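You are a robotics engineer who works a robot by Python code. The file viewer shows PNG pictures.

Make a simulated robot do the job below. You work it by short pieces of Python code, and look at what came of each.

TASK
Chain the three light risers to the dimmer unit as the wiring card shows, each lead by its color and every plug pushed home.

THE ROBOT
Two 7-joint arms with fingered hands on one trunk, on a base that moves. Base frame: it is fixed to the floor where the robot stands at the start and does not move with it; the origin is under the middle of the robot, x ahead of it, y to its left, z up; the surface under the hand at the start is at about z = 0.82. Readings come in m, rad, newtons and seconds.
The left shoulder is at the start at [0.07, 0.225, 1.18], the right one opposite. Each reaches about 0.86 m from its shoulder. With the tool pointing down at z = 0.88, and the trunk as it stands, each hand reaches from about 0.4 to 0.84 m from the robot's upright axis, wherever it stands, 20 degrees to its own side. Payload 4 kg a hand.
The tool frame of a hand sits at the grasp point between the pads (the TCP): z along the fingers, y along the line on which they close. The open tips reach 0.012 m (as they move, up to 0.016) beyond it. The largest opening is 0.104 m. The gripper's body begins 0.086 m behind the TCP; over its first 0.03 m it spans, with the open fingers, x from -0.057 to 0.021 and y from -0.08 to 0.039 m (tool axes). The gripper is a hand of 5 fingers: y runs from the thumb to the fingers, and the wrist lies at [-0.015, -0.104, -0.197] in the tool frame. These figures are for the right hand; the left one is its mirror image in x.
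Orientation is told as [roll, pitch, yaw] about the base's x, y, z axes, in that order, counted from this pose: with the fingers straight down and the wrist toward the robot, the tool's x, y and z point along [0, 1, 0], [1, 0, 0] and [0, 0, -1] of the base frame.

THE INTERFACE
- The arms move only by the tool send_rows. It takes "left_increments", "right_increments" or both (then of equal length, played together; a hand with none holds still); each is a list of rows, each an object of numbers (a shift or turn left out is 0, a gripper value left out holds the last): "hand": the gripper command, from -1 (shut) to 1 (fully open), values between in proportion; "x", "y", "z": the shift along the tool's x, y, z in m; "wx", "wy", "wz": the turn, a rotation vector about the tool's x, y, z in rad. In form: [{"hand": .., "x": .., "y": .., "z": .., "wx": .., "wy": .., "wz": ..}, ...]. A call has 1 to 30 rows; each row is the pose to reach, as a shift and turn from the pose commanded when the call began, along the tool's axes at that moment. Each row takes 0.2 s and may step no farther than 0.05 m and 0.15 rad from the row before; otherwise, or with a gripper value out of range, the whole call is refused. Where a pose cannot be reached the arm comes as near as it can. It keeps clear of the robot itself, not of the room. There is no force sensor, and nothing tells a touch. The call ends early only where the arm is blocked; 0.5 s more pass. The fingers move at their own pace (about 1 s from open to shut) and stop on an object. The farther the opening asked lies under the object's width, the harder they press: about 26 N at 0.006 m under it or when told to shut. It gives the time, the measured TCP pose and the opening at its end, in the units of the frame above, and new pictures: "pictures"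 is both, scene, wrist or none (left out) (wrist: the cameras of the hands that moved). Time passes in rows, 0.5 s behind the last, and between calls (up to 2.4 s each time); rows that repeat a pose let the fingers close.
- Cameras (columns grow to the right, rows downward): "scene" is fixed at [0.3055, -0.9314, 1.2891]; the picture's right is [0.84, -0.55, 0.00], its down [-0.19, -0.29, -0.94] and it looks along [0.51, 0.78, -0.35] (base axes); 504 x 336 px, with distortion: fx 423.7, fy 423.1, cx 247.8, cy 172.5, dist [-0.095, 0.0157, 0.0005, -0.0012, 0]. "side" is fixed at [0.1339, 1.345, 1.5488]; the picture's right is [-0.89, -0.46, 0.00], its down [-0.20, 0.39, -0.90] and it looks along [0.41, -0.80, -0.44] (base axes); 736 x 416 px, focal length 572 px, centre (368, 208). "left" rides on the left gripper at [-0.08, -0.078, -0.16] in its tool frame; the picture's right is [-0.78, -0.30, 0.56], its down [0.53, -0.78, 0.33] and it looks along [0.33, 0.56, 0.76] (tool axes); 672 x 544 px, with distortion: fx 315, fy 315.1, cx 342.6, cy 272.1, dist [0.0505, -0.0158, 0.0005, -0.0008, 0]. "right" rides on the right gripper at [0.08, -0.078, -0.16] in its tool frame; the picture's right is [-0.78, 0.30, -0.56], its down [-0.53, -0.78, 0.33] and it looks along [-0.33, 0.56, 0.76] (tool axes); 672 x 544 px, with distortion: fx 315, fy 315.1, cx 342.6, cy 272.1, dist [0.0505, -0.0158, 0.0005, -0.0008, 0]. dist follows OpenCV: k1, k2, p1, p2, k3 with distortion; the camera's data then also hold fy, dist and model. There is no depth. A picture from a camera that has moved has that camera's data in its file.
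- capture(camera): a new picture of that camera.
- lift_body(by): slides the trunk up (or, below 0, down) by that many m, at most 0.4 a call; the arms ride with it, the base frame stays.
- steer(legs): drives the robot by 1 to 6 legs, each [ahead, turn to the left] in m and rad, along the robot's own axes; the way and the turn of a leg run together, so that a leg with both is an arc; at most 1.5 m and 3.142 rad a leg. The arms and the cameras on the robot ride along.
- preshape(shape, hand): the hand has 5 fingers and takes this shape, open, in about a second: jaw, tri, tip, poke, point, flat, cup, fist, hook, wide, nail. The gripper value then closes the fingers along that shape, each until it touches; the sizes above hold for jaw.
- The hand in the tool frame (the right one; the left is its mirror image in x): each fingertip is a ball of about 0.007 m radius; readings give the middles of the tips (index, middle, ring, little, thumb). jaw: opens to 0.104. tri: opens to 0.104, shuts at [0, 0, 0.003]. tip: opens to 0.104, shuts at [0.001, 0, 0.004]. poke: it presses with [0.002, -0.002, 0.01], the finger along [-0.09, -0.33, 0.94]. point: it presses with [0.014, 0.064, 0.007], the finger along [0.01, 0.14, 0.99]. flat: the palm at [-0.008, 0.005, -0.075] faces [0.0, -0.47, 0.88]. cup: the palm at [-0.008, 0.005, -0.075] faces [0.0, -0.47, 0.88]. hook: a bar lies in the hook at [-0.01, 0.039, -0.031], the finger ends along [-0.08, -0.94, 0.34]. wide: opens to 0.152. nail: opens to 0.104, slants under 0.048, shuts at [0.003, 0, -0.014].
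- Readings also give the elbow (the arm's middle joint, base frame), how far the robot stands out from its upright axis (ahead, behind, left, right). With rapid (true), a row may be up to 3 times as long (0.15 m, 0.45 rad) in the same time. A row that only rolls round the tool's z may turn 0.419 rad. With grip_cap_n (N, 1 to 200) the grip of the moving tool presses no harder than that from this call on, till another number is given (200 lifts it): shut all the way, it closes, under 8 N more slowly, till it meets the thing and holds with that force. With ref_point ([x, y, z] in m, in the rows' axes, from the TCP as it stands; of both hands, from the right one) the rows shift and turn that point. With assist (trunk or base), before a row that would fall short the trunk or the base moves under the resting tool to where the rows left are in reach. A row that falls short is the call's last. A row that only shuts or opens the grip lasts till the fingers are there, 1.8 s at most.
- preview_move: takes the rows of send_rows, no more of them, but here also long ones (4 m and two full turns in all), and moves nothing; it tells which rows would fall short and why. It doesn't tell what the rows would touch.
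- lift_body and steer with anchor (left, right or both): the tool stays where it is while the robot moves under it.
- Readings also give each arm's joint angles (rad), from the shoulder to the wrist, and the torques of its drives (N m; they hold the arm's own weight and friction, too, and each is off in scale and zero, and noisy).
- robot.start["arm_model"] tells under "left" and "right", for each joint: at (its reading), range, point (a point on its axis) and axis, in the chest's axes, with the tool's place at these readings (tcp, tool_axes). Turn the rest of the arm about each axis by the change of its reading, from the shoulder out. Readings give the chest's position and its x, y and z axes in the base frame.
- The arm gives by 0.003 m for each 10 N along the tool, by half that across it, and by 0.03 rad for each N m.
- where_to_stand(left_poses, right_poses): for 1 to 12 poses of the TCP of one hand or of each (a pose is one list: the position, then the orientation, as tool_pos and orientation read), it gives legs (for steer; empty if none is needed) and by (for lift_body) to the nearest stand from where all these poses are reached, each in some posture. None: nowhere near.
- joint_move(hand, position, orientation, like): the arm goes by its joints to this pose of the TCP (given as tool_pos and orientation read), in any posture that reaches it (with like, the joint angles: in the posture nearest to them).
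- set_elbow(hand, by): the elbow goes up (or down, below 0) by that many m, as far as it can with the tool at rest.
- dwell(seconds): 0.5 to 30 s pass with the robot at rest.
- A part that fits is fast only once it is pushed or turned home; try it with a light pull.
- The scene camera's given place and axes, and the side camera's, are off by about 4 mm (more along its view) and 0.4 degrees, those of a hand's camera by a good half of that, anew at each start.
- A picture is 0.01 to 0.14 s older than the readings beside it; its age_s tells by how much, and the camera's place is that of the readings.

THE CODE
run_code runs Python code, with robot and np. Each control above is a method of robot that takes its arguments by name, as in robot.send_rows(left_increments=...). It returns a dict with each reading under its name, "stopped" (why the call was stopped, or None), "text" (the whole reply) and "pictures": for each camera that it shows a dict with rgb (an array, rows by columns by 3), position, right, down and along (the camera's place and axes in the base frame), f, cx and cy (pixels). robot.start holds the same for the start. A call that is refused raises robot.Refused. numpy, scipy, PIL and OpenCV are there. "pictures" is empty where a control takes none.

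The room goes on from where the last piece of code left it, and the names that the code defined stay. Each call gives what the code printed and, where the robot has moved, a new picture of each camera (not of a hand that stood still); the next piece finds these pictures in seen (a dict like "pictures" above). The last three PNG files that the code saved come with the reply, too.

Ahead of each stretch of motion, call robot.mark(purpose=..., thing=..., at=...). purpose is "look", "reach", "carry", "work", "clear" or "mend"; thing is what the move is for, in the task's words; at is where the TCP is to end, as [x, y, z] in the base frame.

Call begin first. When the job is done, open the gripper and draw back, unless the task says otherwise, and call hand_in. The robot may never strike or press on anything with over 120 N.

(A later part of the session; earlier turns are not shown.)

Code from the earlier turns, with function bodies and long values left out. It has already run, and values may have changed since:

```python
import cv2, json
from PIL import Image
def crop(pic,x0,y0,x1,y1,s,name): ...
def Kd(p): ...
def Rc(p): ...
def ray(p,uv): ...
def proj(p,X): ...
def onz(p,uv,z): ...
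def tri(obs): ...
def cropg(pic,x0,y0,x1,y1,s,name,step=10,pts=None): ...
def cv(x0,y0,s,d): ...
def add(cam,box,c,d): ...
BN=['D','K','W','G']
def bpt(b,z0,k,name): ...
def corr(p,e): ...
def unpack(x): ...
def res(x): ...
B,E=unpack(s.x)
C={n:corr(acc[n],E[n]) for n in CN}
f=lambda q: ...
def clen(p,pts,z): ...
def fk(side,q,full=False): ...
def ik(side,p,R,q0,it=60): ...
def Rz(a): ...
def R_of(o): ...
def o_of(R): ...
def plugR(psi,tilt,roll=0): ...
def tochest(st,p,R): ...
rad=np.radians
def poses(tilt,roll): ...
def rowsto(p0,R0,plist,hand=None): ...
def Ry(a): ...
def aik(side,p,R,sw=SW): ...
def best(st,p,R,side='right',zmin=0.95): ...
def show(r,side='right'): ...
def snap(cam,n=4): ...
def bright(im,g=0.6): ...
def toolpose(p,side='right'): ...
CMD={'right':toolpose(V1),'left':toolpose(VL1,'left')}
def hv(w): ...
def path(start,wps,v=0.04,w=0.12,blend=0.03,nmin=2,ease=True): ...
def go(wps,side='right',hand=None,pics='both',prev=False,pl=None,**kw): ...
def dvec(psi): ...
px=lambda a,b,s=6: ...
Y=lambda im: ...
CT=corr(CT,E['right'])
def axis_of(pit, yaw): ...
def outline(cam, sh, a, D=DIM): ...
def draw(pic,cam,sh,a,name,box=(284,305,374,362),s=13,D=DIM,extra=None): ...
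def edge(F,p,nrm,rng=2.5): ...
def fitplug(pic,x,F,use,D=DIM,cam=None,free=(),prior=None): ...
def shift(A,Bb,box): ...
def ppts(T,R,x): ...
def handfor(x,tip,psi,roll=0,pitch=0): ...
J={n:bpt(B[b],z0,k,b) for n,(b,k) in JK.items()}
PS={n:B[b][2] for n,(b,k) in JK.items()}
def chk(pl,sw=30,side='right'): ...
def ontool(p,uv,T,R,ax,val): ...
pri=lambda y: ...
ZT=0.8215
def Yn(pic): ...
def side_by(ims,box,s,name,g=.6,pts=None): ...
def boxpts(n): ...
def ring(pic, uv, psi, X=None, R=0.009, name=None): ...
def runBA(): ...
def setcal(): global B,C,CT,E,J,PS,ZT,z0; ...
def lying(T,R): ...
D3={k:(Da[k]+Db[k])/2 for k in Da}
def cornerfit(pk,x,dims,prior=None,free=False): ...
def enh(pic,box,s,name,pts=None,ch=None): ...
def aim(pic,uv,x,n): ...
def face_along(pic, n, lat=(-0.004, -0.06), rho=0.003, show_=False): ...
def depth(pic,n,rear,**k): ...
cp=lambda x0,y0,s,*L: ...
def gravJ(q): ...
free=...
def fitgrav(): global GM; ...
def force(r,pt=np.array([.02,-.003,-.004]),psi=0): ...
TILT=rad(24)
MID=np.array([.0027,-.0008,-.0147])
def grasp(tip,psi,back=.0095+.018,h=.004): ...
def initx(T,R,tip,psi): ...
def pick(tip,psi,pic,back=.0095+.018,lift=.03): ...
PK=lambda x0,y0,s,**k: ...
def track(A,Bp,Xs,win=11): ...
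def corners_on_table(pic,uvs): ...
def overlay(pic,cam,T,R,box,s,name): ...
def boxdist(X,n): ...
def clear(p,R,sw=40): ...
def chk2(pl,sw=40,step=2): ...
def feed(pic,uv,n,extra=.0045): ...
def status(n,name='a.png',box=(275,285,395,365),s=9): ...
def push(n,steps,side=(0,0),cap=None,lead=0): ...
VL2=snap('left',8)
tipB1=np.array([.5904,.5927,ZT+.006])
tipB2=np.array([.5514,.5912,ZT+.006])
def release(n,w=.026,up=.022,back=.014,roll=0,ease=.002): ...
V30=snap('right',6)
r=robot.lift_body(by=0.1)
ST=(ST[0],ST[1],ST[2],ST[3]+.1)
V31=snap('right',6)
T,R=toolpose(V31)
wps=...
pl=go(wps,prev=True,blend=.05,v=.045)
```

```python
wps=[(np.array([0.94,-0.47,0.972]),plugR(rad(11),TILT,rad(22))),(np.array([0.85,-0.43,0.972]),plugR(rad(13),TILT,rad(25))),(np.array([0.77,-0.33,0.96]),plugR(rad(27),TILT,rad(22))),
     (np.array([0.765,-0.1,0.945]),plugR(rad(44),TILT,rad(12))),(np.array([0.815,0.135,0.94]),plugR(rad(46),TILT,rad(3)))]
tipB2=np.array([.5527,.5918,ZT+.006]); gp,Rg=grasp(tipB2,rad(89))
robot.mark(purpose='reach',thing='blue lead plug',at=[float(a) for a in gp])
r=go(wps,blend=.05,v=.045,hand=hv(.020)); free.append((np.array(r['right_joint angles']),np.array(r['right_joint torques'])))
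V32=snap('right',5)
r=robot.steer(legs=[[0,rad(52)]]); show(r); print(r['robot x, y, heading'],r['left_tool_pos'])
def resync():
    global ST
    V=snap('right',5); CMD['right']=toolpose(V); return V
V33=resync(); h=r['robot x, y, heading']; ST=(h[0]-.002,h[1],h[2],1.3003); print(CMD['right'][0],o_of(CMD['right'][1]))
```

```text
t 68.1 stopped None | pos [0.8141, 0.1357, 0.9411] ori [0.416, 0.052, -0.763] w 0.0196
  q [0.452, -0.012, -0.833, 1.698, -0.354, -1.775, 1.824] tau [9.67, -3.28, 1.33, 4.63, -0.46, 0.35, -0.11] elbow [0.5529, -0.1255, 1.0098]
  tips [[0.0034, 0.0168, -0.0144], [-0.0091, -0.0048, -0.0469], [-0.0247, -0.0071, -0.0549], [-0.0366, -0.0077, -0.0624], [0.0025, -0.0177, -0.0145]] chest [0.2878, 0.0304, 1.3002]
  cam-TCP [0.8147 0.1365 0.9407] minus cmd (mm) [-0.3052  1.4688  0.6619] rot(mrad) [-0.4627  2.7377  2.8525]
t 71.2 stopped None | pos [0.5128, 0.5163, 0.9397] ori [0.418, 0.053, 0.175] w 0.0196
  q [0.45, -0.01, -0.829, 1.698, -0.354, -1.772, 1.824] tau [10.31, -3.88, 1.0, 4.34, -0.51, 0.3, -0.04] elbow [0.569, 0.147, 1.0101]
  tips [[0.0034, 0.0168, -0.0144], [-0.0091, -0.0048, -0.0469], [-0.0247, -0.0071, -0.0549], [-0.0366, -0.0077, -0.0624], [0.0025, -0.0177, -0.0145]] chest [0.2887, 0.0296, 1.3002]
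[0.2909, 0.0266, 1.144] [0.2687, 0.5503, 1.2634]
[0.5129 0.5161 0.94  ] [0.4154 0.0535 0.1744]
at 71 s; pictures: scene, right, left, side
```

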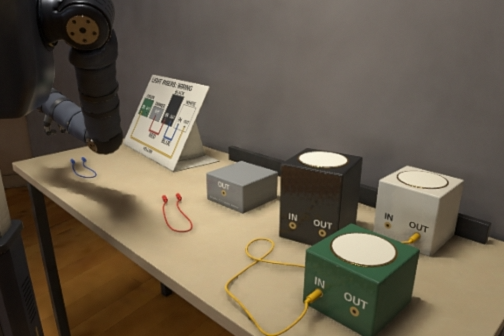

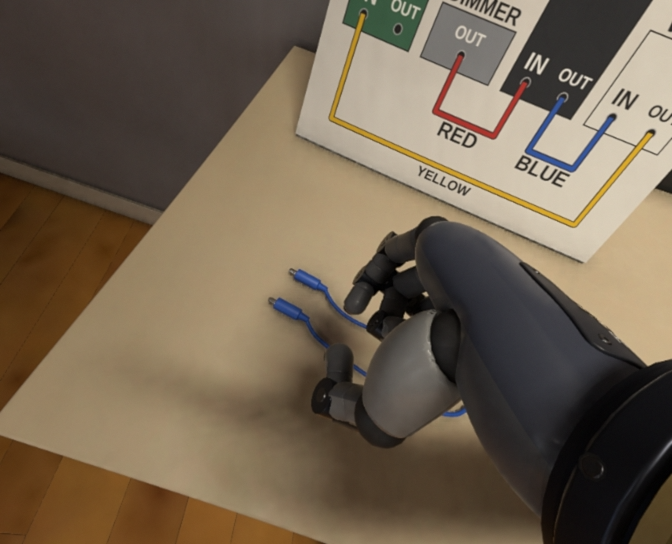

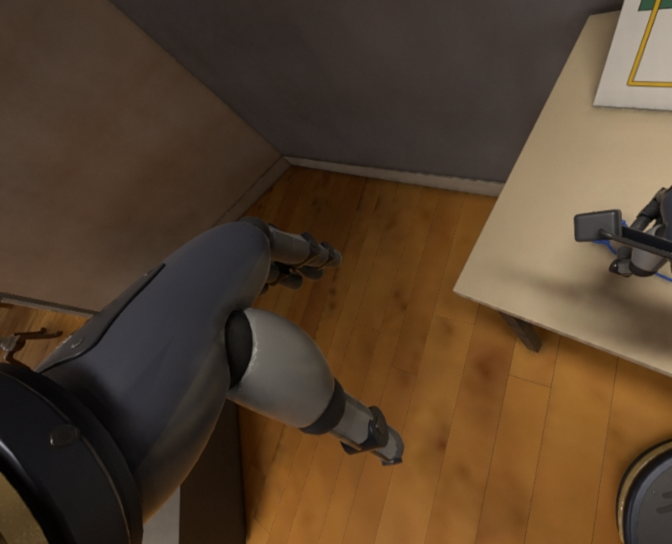

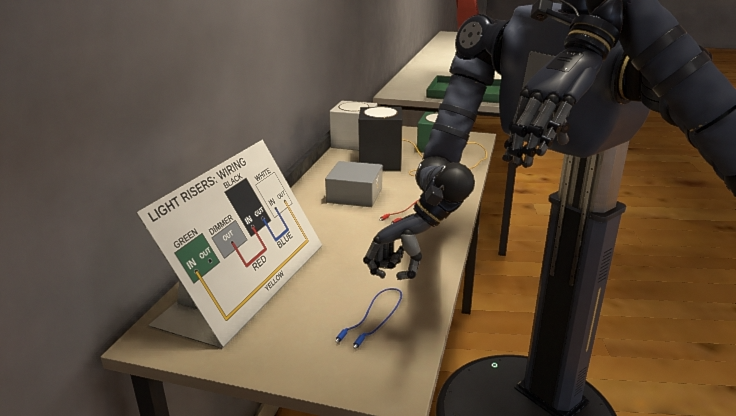

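```python
def Bl(pic):
    im=pic['rgb'].astype(float); return im[...,2]-im[...,0]*0.75
V33c=corr(V33,E['right']); T,R=toolpose(V33)
x=initx(T,R,onz(V33c,(268.5,299.5),ZT+.006),rad(89))
x,_,M=fitplug(V33,x,Bl(V33),dict(top=range(12),bot=range(12),front=range(6),rear=range(4)),D=D3,prior=lying(T,R))
draw(V33,CT,x[:3],axis_of(*x[3:]),'a.png',box=(255,280,325,330),s=14,D=D3,extra=M)
PP=ppts(T,R,x); psi=np.arctan2(*(PP[0]-PP[2])[1::-1]); print(PP[0],np.degrees(psi))
psi=(psi+rad(89))/2; gp,Rg=grasp(PP[0],psi); hov=(gp+[0,0,.026],Rg)
pl=go([(hov[0]+[-.008,-.01,.03],Rg),hov],prev=True,v=.035); chk2(pl)
r=go(None,pl=pl)
V34=snap('right',6); T,R=toolpose(V34); SD34=snap('side',4)
x34,_,M=fitplug(V34,initx(T,R,PP[0],psi),Bl(V34),dict(top=range(12),bot=range(5),front=range(6),btop=range(4),tip=[0]),D=D3,prior=lying(T,R))
draw(V34,CT,x34[:3],axis_of(*x34[3:]),'b.png',box=(285,305,375,362),D=D3,extra=M)
PP=ppts(T,R,x34); psi=np.arctan2(*(PP[0]-PP[2])[1::-1]); print(PP[0],np.degrees(psi))
cropg(bright(SD34['rgb'],.7),320,285,400,360,13,'c.png')
```

```text
sh(mm) [ 11.9032  55.6801 125.9419] pit,yaw [23.273   8.0236] sd [0.0666 0.1027 0.0991] [0.3022 0.3749] rms 0.79 {}
   tip(mm) [ 20.4705  56.9948 129.6268]
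[0.5508 0.5949 0.8268] 91.95027590904829
6 rows
every row is in reach
right fingertips at the last pose, as now bent (base frame): [[0.569, 0.569, 0.851], [0.549, 0.544, 0.876], [0.546, 0.526, 0.876], [0.545, 0.513, 0.878], [0.534, 0.567, 0.851]]
[0.516 0.521 0.932] {} (np.float64(0.2), array([ 0.66,  0.12, -1.08,  1.64, -0.08, -1.8 ,  2.11]))
[0.534 0.546 0.89 ] {} (np.float64(0.31), array([ 0.67,  0.06, -1.09,  1.41, -0.13, -1.7 ,  2.19]))
[0.549 0.568 0.845] {'T': (31, 14)} (np.float64(0.39), array([ 0.68, -0.01, -1.09,  1.16, -0.16, -1.56,  2.26]))
[0.552 0.571 0.836] {'T': (21, 14)} (np.float64(0.38), array([ 0.68, -0.02, -1.09,  1.11, -0.17, -1.52,  2.26]))
t 72.8 stopped None | pos [0.5533, 0.5689, 0.8358] ori [0.425, 0.001, 0.01] w 0.0196
  q [0.641, -0.016, -1.04, 1.147, -0.222, -1.525, 2.232] tau [11.91, -3.22, 1.81, 4.17, -0.52, 0.02, -0.08] elbow [0.5854, 0.1941, 1.0422]
  tips [[0.0034, 0.0168, -0.0144], [-0.0091, -0.0048, -0.0469], [-0.0247, -0.0071, -0.0549], [-0.0366, -0.0077, -0.0624], [0.0025, -0.0177, -0.0145]] chest [0.2892, 0.0298, 1.2997]
  cam-TCP [0.5537 0.5704 0.8348] minus cmd (mm) [ 1.9463 -0.5649 -1.409 ] rot(mrad) [ 4.7826  1.7646 -1.2801]
sh(mm) [11.2744 -2.4421 13.9094] pit,yaw [24.3693 -1.882 ] sd [0.0724 0.0601 0.1009] [0.3035 0.2337] rms 1.25 {}
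   tip(mm) [19.8489 -2.7514 17.7934]
[0.5508 0.5959 0.8268] 92.28421017143582
at 73 s; pictures: scene, right, side, a.png, b.png, c.png
```

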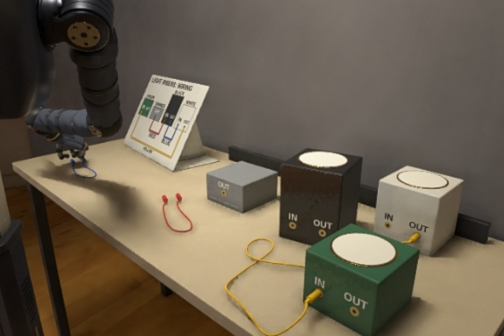

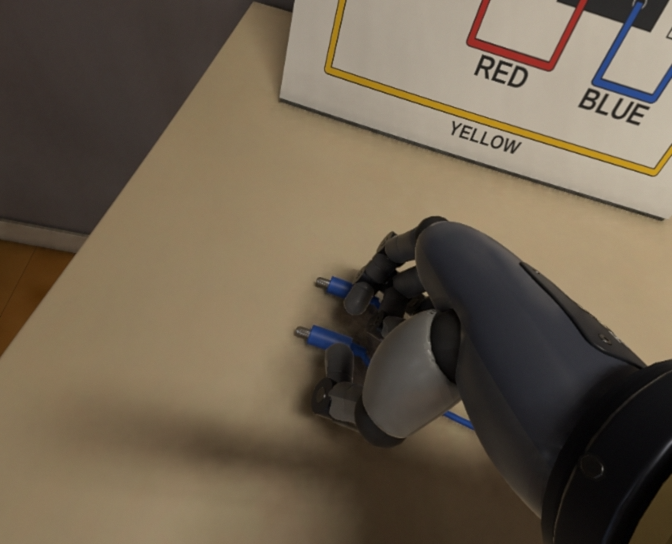

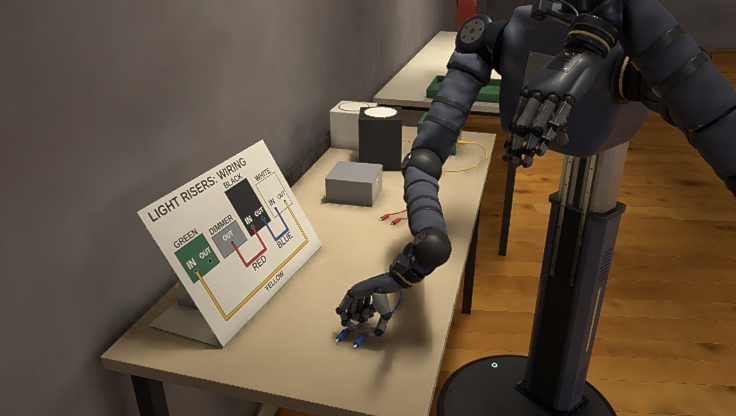

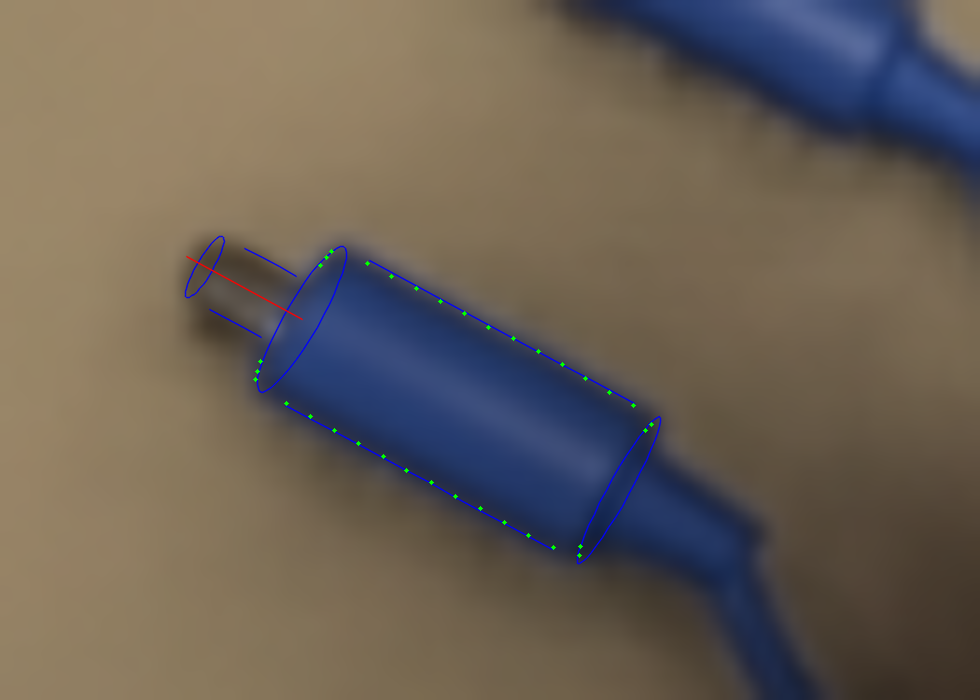

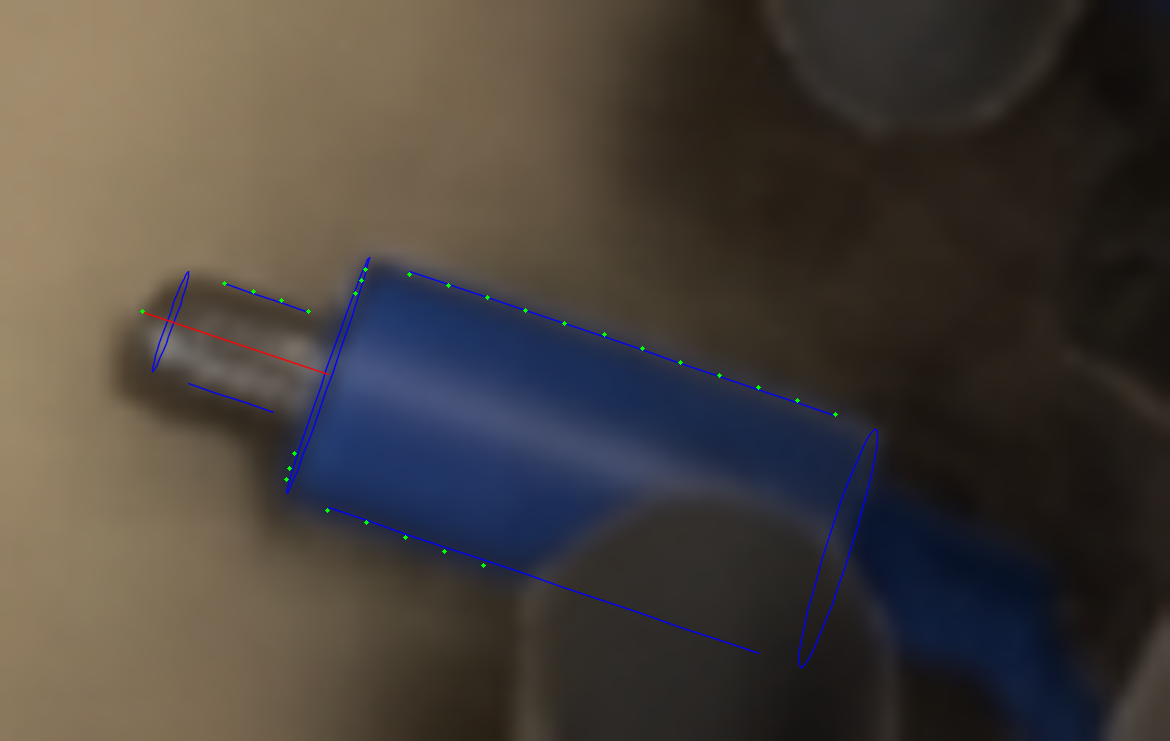

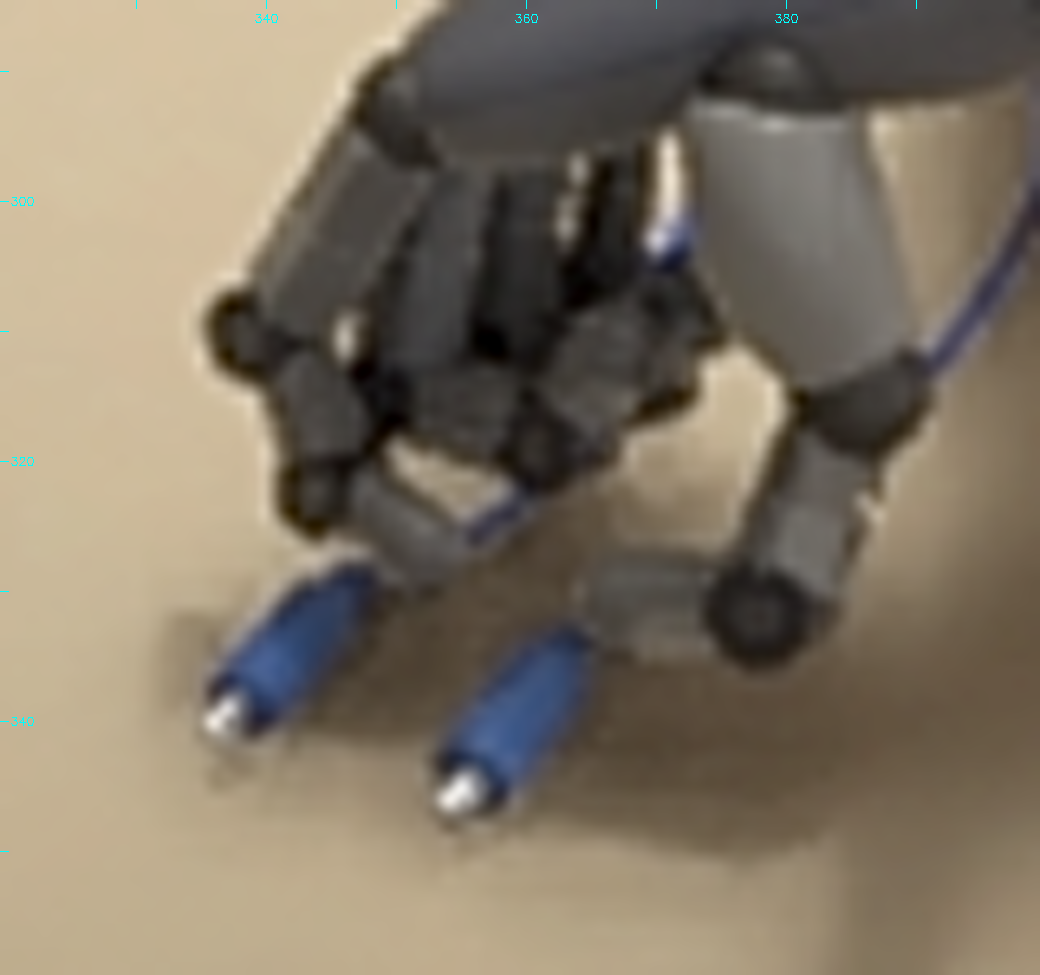

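```python
MID0=MID.copy(); MID=np.array([.0027,.0048,-.0147])
T,R=toolpose(V34); off=T-CMD['right'][0]; off[2]=-.0008
gp,Rg=grasp(PP[0],rad(92.2),h=.0032); gp=gp-off; hh=CMD['right'][0][2]-gp[2]
r=go(None,pl=[(gp+[0,0,hh*k],Rg) for k in (.72,.45,.24,.08,0)]); print(force(r))
V35=snap('right',5); SD35=snap('side',4)
cropg(bright(V35['rgb'],.55),285,255,405,385,8,'a.png')
cropg(bright(SD35['rgb'],.7),320,285,400,360,13,'c.png')
MID=MID0
```

```text
t 74.2 stopped None | pos [0.5465, 0.573, 0.8142] ori [0.427, 0.0, 0.036] w 0.0202
  q [0.684, -0.023, -1.155, 1.054, -0.147, -1.456, 2.311] tau [10.16, -3.12, 1.41, 2.99, 0.15, 0.24, -0.19] elbow [0.5898, 0.206, 1.047]
  tips [[0.0034, 0.0168, -0.0144], [-0.0091, -0.0048, -0.0469], [-0.0247, -0.0071, -0.0549], [-0.0366, -0.0077, -0.0624], [0.0031, -0.0164, -0.0143]] chest [0.2901, 0.0305, 1.2991]
  cam-TCP [0.5464 0.5733 0.8131] minus cmd (mm) [1.4221 0.974  2.8711] rot(mrad) [ 6.7592  0.7646 -4.4828]
(array([-0.3,  2.3, -5.9]), array([ 0.33,  0.64,  0.17,  0.38,  0.09,  0.02, -0.01]))
at 74 s; pictures: scene, right, side, a.png, c.png
```

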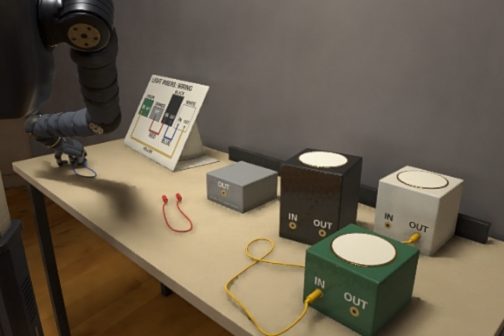

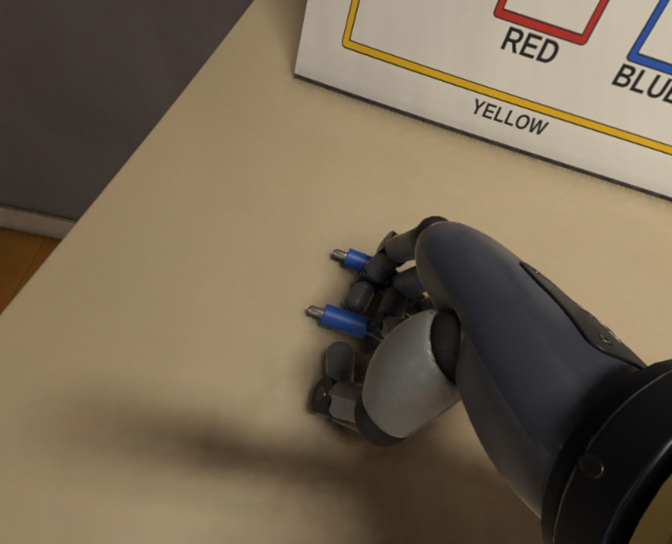

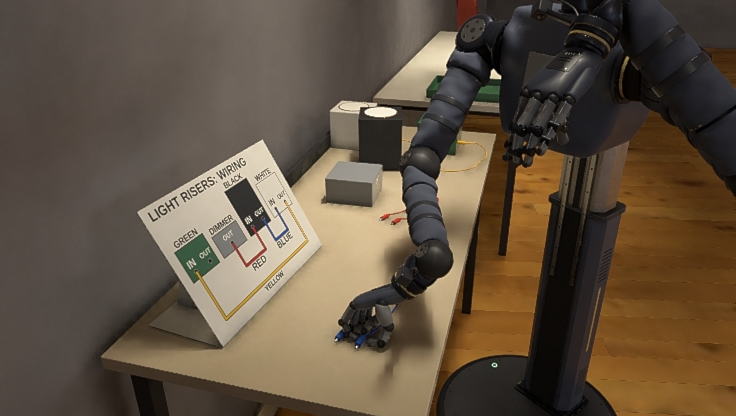

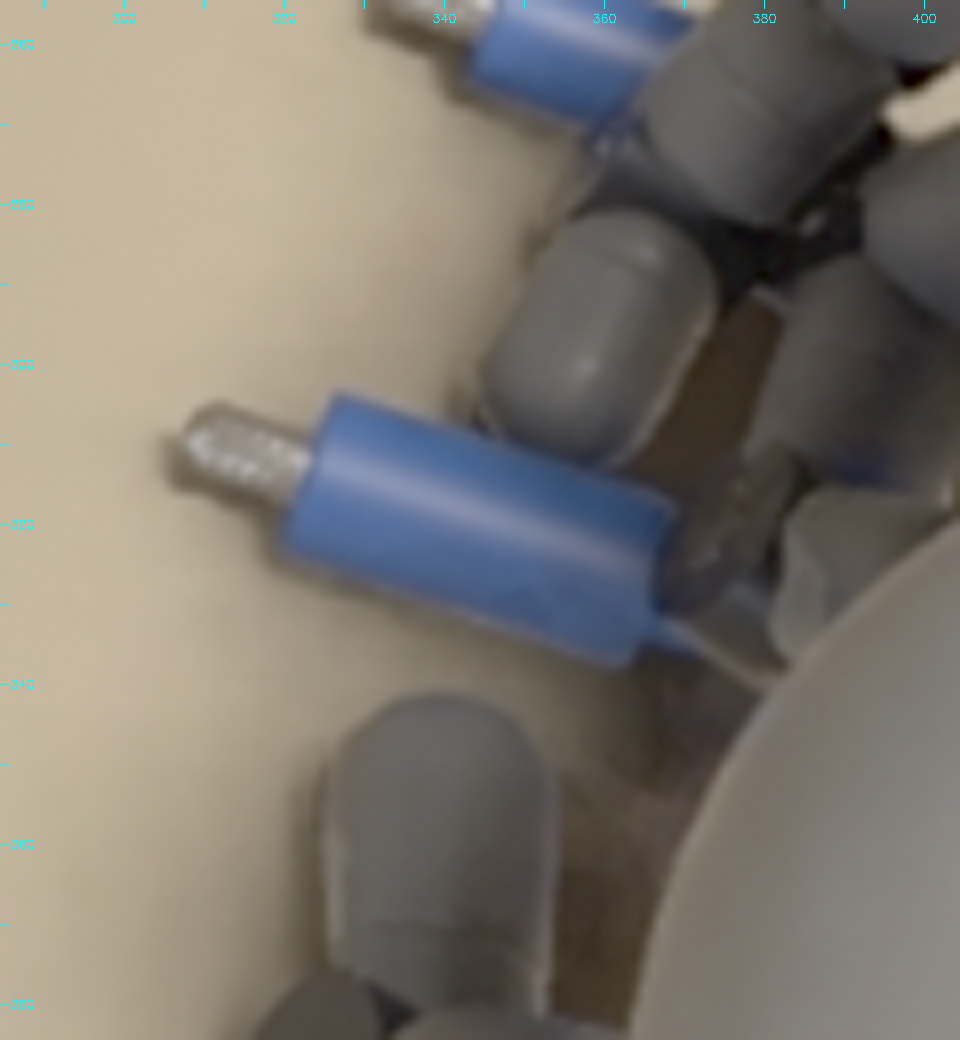

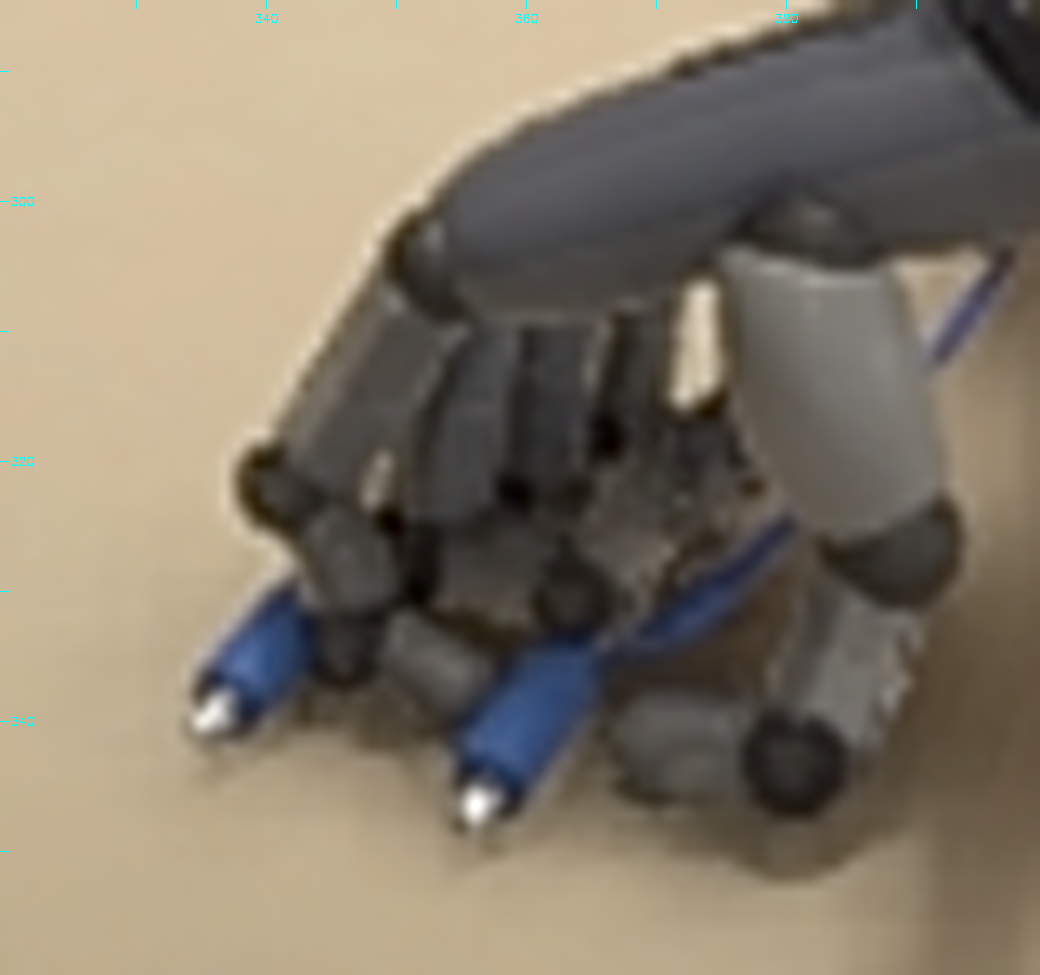

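```python
gp,Rg=CMD['right']
r=go(None,pl=[(gp,Rg)],hand=-1,grip_cap_n=5); Va=snap('right',4); SDa=snap('side',4)
robot.mark(purpose='carry',thing='blue lead plug to white IN',at=[float(a) for a in J['WI']-.03*dvec(PS['WI'])])
r=go(None,pl=[(gp,Rg)]+[(gp+[0,0,k],Rg) for k in (.004,.011,.019,.027,.034)])
V36=snap('right',8); SD36=snap('side',6)
cropg(bright(Va['rgb'],.5),292,298,376,353,14,'a.png')
cropg(bright(V36['rgb'],.5),292,302,376,357,14,'b.png')
side_by([SDa,SD36],(340,312,378,352),16,'c.png',g=.7)
```

```text
t 74.9 stopped None | pos [0.5445, 0.5738, 0.8133] ori [0.427, 0.002, 0.036] w 0.0118
  q [0.684, -0.024, -1.155, 1.052, -0.147, -1.454, 2.311] tau [9.9, -3.28, 1.37, 2.64, 0.11, 0.02, -0.18] elbow [0.5889, 0.2068, 1.0488]
  tips [[0.0036, 0.0108, -0.0142], [-0.0091, -0.0048, -0.0469], [-0.0247, -0.0071, -0.0549], [-0.0366, -0.0077, -0.0624], [0.0029, -0.0126, -0.0154]] chest [0.2877, 0.0296, 1.2986]
  cam-TCP [0.5458 0.5736 0.8131] minus cmd (mm) [0.8176 1.3588 2.8259] rot(mrad) [ 6.5605  1.3551 -4.2287]
t 76.5 stopped None | pos [0.5447, 0.5723, 0.8446] ori [0.421, 0.002, 0.034] w 0.0082
  q [0.695, 0.005, -1.129, 1.169, -0.134, -1.545, 2.264] tau [12.46, -3.39, 2.28, 3.68, -0.63, 0.02, -0.05] elbow [0.5991, 0.2043, 1.0516]
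  tips [[0.0034, 0.01, -0.0138], [-0.0076, -0.0036, -0.0531], [-0.0251, -0.0058, -0.0614], [-0.0356, -0.0072, -0.0669], [0.0029, -0.0126, -0.0154]] chest [0.2883, 0.0308, 1.2988]
  cam-TCP [0.5456 0.5724 0.8437] minus cmd (mm) [ 0.6441  0.1685 -0.4914] rot(mrad) [ 3.294   1.7572 -4.3121]
at 77 s; pictures: scene, right, side, a.png, b.png, c.png
```

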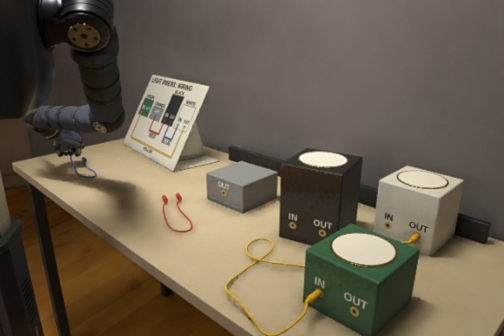

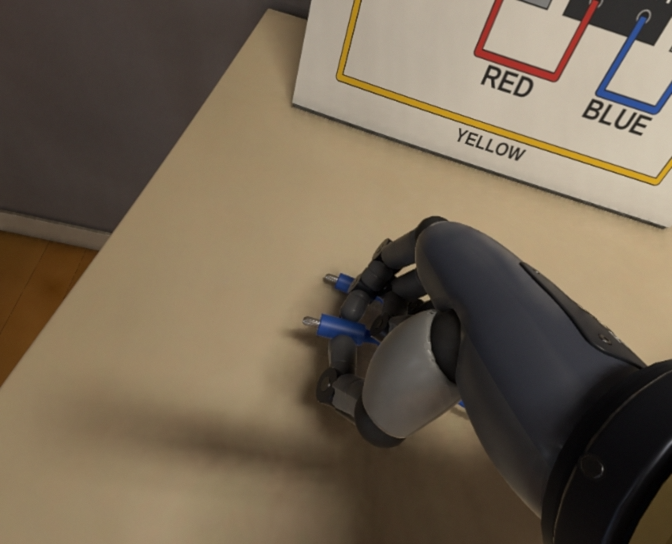

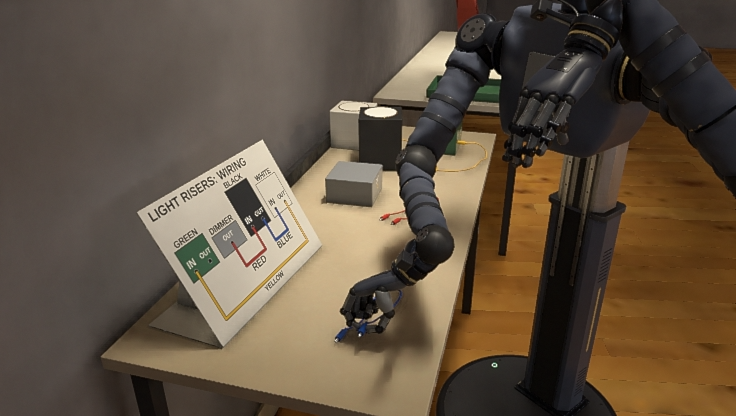

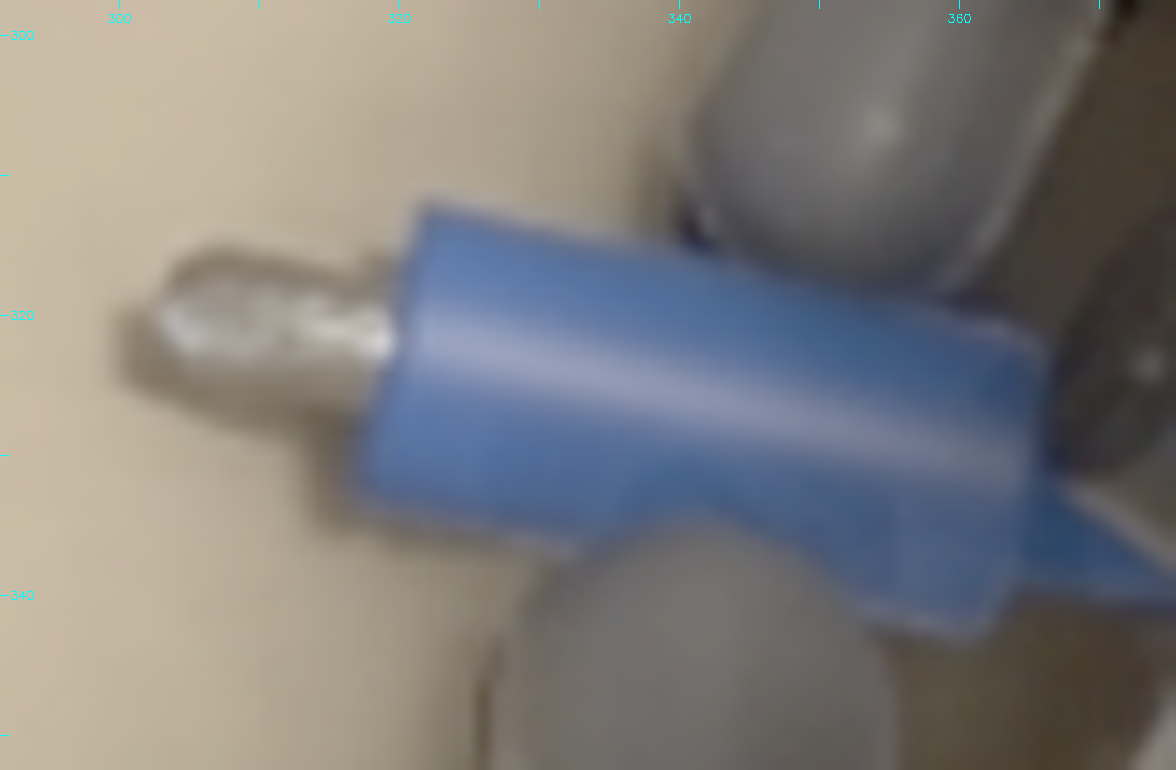

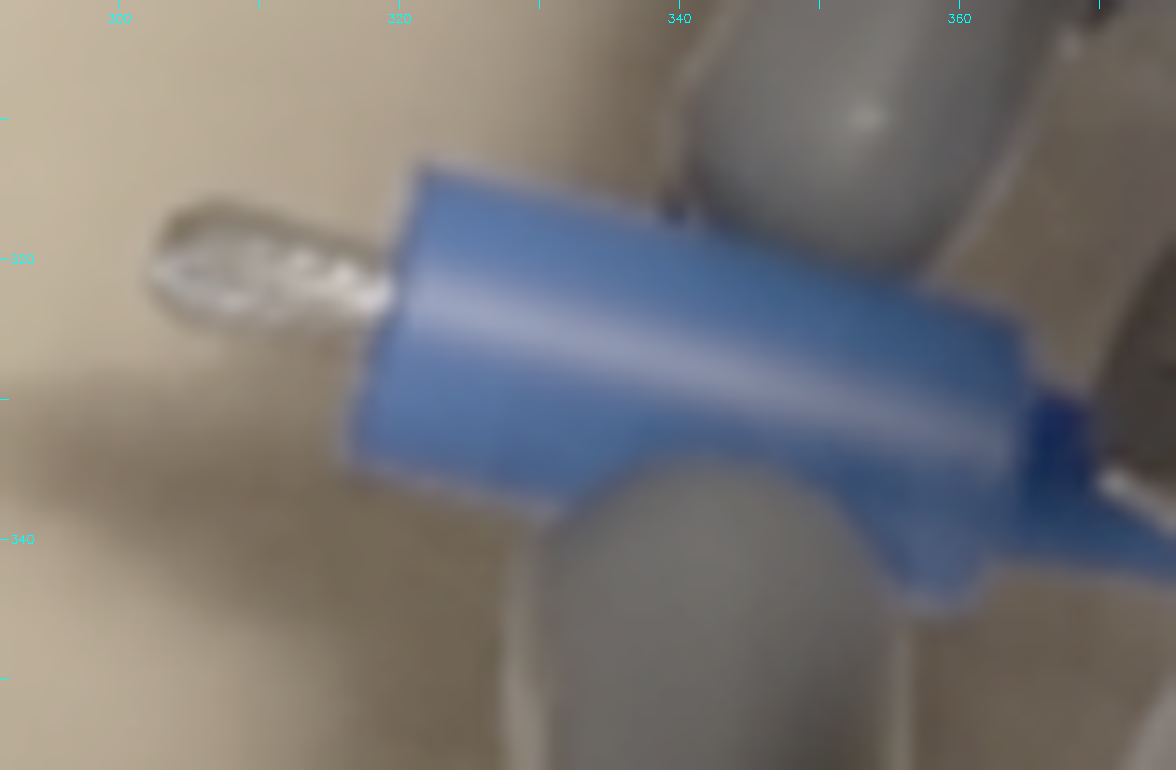

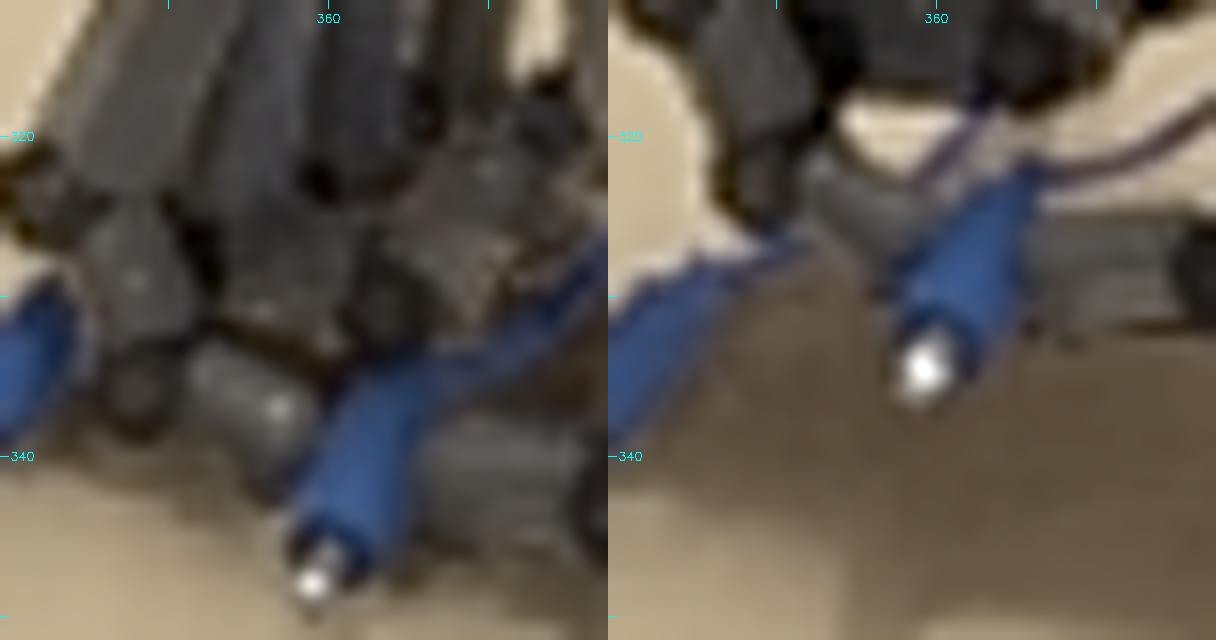

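```python
SC36=snap('scene',4)
def topview(pic,cam,name,x=(.45,1.1),y=(-.62,.25),s=1200,z=None,pts=None):
    z=ZT+.002 if z is None else z; xs=np.arange(x[1],x[0],-1/s); ys=np.arange(y[1],y[0],-1/s); XX,YY=np.meshgrid(xs,ys,indexing='ij')
    Pw=np.c_[XX.ravel(),YY.ravel(),np.full(XX.size,z)]; Xc=(Pw-cam['position'])@Rc(cam).T; xn=Xc[:,:2]/Xc[:,2:]; K,dd=Kd(cam); r2=(xn**2).sum(1,keepdims=True)
    xd=xn*(1+dd[0]*r2+dd[1]*r2**2); U=(xd*[K[0,0],K[1,1]]+[K[0,2],K[1,2]]).astype(np.float32); U[(Xc[:,2]<0)|(r2[:,0]>2.2)]=-5
    im=cv2.remap(bright(pic['rgb'],.8),U[:,0].reshape(XX.shape),U[:,1].reshape(XX.shape),cv2.INTER_CUBIC)
    f=lambda P:(int((y[1]-P[1])*s),int((x[1]-P[0])*s))
    for a in np.arange(np.ceil(x[0]*10)/10,x[1],.1): cv2.line(im,f((a,y[0])),f((a,y[1])),(0,255,255),1); cv2.putText(im,'x%.1f'%a,(2,f((a,0))[1]-3),0,.5,(0,255,255),1)
    for a in np.arange(np.ceil(y[0]*10)/10,y[1],.1): cv2.line(im,f((x[0],a)),f((x[1],a)),(0,255,255),1); cv2.putText(im,'y%.1f'%a,(f((0,a))[0]+3,14),0,.5,(0,255,255),1)
    for n_ in BN: cv2.polylines(im,[np.array([f(bpt(B[n_],ZT,k,n_)) for k in('FLB','FRB','BRB','BLB')])],True,(255,0,255),1)
    Image.fromarray(im).save(name)
topview(SC36,C['scene'],'a.png')
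for zc in (1.3,1.38):
  for tcp in [(.68,-.15),(.72,-.15),(.72,-.05),(.76,-.2),(.70,-.22)]:
    out=[]
    for ps in range(20,131,15):
      for ti in (24,40,55,70,85):
        for ro in (-15,0,15,30,45):
            R_=plugR(rad(ps),rad(ti),rad(ro)); a=aik('right',*tochest((.289,.029,.204,zc),np.r_[tcp,1.25],R_),sw=np.radians([30,45,60,75]))
            if a: i=a[1].argmax(); out.append((round(a[1][i],2),ps,ti,ro,[30,45,60,75][i]))
    out.sort(reverse=True); print(zc,tcp,[tuple(map(float,o)) for o in out[:4]])
```

```text
1.3 (0.68, -0.15) [(0.51, 125.0, 55.0, 30.0, 75.0), (0.49, 125.0, 85.0, 45.0, 60.0), (0.49, 125.0, 70.0, 30.0, 60.0), (0.48, 125.0, 85.0, -15.0, 30.0)]
1.3 (0.72, -0.15) [(0.57, 125.0, 70.0, 15.0, 60.0), (0.56, 125.0, 85.0, 15.0, 45.0), (0.56, 125.0, 85.0, -15.0, 30.0), (0.55, 125.0, 70.0, 0.0, 45.0)]
1.3 (0.72, -0.05) [(0.57, 125.0, 55.0, 30.0, 75.0), (0.56, 125.0, 70.0, 45.0, 75.0), (0.54, 110.0, 55.0, 45.0, 75.0), (0.53, 125.0, 70.0, 30.0, 60.0)]
1.3 (0.76, -0.2) [(0.65, 110.0, 85.0, -15.0, 30.0), (0.64, 110.0, 85.0, 15.0, 45.0), (0.64, 110.0, 70.0, 15.0, 60.0), (0.61, 110.0, 85.0, 0.0, 45.0)]
1.3 (0.7, -0.22) [(0.54, 125.0, 55.0, 0.0, 60.0), (0.53, 125.0, 55.0, -15.0, 45.0), (0.53, 110.0, 85.0, -15.0, 30.0), (0.52, 110.0, 85.0, 30.0, 60.0)]
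1.38 (0.68, -0.15) [(0.54, 125.0, 70.0, 45.0, 75.0), (0.53, 125.0, 85.0, 0.0, 45.0), (0.51, 125.0, 85.0, 45.0, 75.0), (0.5, 125.0, 85.0, 30.0, 60.0)]
1.38 (0.72, -0.15) [(0.6, 125.0, 85.0, 30.0, 60.0), (0.6, 125.0, 85.0, 0.0, 45.0), (0.6, 125.0, 70.0, 15.0, 60.0), (0.59, 125.0, 70.0, -15.0, 45.0)]
1.38 (0.72, -0.05) [(0.59, 125.0, 70.0, 45.0, 75.0), (0.56, 125.0, 85.0, -15.0, 30.0), (0.55, 125.0, 55.0, 45.0, 75.0), (0.53, 125.0, 85.0, 45.0, 60.0)]
1.38 (0.76, -0.2) [(0.68, 110.0, 85.0, 30.0, 60.0), (0.67, 110.0, 85.0, 0.0, 45.0), (0.65, 110.0, 70.0, 15.0, 60.0), (0.63, 110.0, 70.0, 0.0, 45.0)]
1.38 (0.7, -0.22) [(0.6, 125.0, 55.0, 15.0, 75.0), (0.58, 110.0, 85.0, 0.0, 45.0), (0.57, 125.0, 55.0, 0.0, 60.0), (0.56, 125.0, 55.0, -15.0, 60.0)]
at 77 s; pictures: a.png
```

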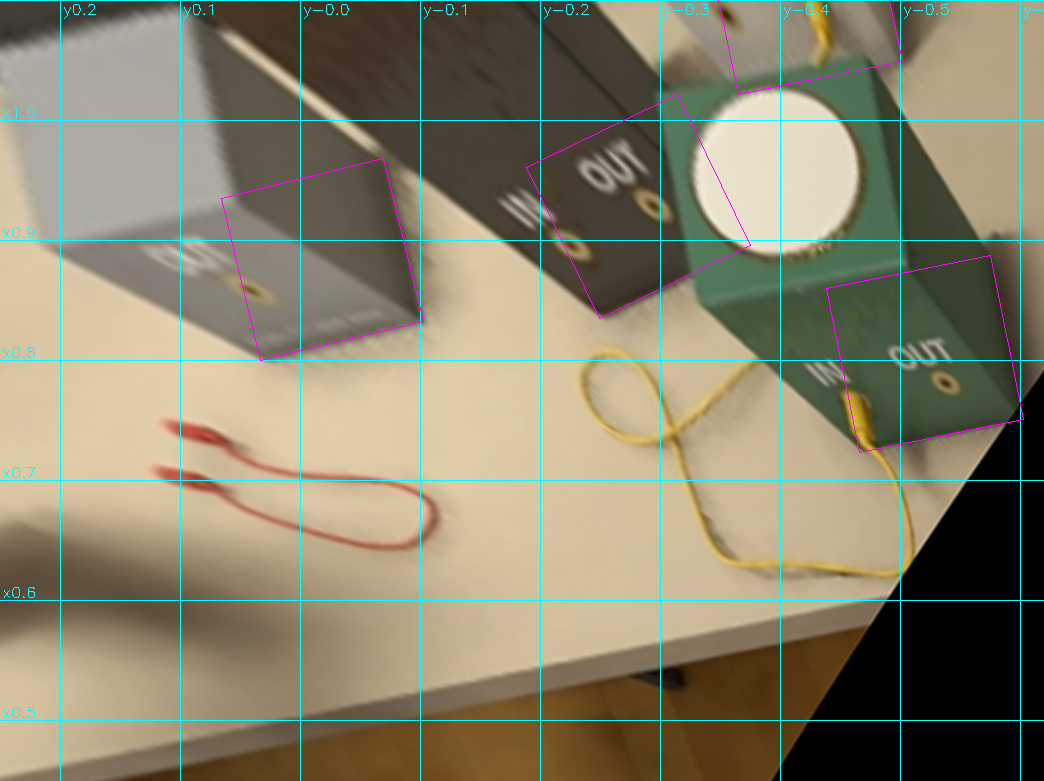

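```python
def fromstand(st_from,st_to,p,R):
    pc,Rc_=tochest(st_from,p,R); Rb=Rz(st_to[2]); return Rb@pc+[st_to[0],st_to[1],st_to[3]],Rb@Rc_
STA=(.289,.029,.204,1.3003)
hi=fromstand(STA,ST,np.array([.665,-.14,1.265]),plugR(rad(115),rad(60),rad(20))); print(hi[0])
p,R=CMD['right']
wps=[(np.array([.56,.53,1.0]),plugR(rad(112),rad(36),rad(8))),(np.array([.6,.41,1.17]),plugR(rad(140),rad(50),rad(15))),hi]
pl=go(wps,prev=True,blend=.06,v=.035,w=.1); chk2(pl,55)
```

```text
[0.6471 0.2306 1.265 ]
19 rows
every row is in reach
right fingertips at the last pose, as now bent (base frame): [[0.661, 0.24, 1.27], [0.698, 0.223, 1.284], [0.712, 0.215, 1.275], [0.722, 0.209, 1.269], [0.658, 0.219, 1.278]]
[0.546 0.569 0.855] {'T': (40, 0)} (np.float64(0.46), array([ 0.81,  0.07, -1.31,  1.22,  0.05, -1.55,  2.37]))
[0.551 0.554 0.911] {} (np.float64(0.44), array([ 0.8 ,  0.24, -1.24,  1.54,  0.09, -1.57,  2.28]))
[0.558 0.535 0.976] {} (np.float64(0.47), array([ 0.79,  0.39, -1.13,  1.82,  0.18, -1.54,  2.17]))
[0.568 0.505 1.035] {} (np.float64(0.47), array([ 0.77,  0.54, -0.98,  2.04,  0.34, -1.49,  2.04]))
[0.581 0.467 1.09 ] {} (np.float64(0.31), array([ 0.73,  0.69, -0.78,  2.2 ,  0.59, -1.43,  1.9 ]))
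[0.594 0.427 1.144] {} (np.float64(0.22), array([ 0.68,  0.83, -0.55,  2.29,  0.91, -1.36,  1.74]))
[0.608 0.378 1.186] {} (np.float64(0.19), array([ 0.57,  0.97, -0.28,  2.32,  1.27, -1.31,  1.55]))
[0.624 0.32  1.218] {} (np.float64(0.21), array([ 0.37,  1.09,  0.04,  2.31,  1.65, -1.31,  1.32]))
[0.639 0.261 1.249] {} (np.float64(0.27), array([ 0.12,  1.18,  0.39,  2.25,  1.99, -1.38,  1.1 ]))
[0.647 0.231 1.265] {} (np.float64(0.31), array([-0.01,  1.21,  0.57,  2.2 ,  2.15, -1.44,  1.  ]))
[0.647 0.231 1.265] {} (np.float64(0.31), array([-0.01,  1.21,  0.57,  2.2 ,  2.15, -1.44,  1.  ]))
at 77 s; pictures: scene, side
```

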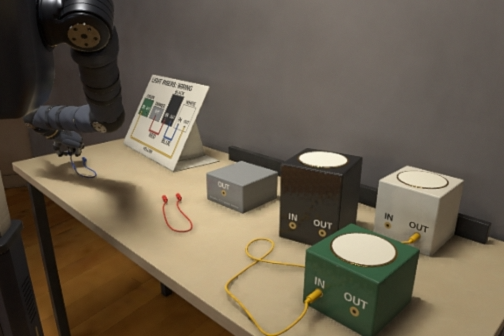

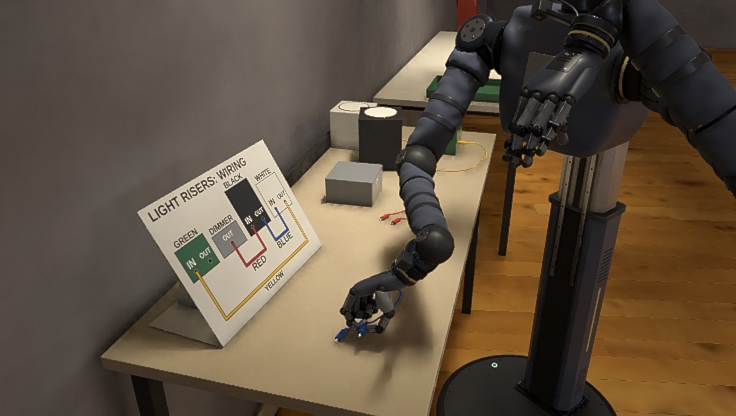

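```python
x36,_,M=fitplug(V36,np.array([.0175,-.005,-.007,rad(23),rad(-7)]),Bl(V36),dict(top=[0,1,2,3,4,11],bot=range(4),front=range(6),rear=range(4),btop=range(4),tip=[0]),D=D3,prior=lambda y:[(y[3]-rad(23))/rad(1.5)])
r=go(None,pl=pl)
V37=snap('right',6); SD37=snap('side',4); SC37=snap('scene',3)
cropg(bright(V37['rgb'],.5),292,302,376,357,14,'a.png')
```

```text
sh(mm) [17.6731 -4.2999 -8.4015] pit,yaw [22.1247 -7.5591] sd [0.507  0.5106 0.9533] [1.4662 0.6879] rms 1.68 {}
   tip(mm) [26.3221 -5.5388 -4.8852]
t 80.8 stopped None | pos [0.648, 0.2297, 1.2655] ori [1.052, 0.346, 1.376] w 0.0062
  q [0.056, 1.136, 0.56, 2.211, 2.121, -1.513, 1.042] tau [5.23, 8.81, 3.28, 0.56, 0.47, 0.71, -0.01] elbow [0.8078, -0.1027, 1.1743]
  tips [[0.0032, 0.0093, -0.0126], [-0.0079, -0.0027, -0.0556], [-0.0255, -0.0043, -0.063], [-0.0373, -0.007, -0.0694], [0.0029, -0.0126, -0.0154]] chest [0.2888, 0.0287, 1.3012]
  cam-TCP [0.6488 0.2304 1.2647] minus cmd (mm) [ 1.6247 -0.1196 -0.2527] rot(mrad) [ 2.1176  0.1838 -2.4749]
at 83 s; pictures: scene, right, side, a.png
```

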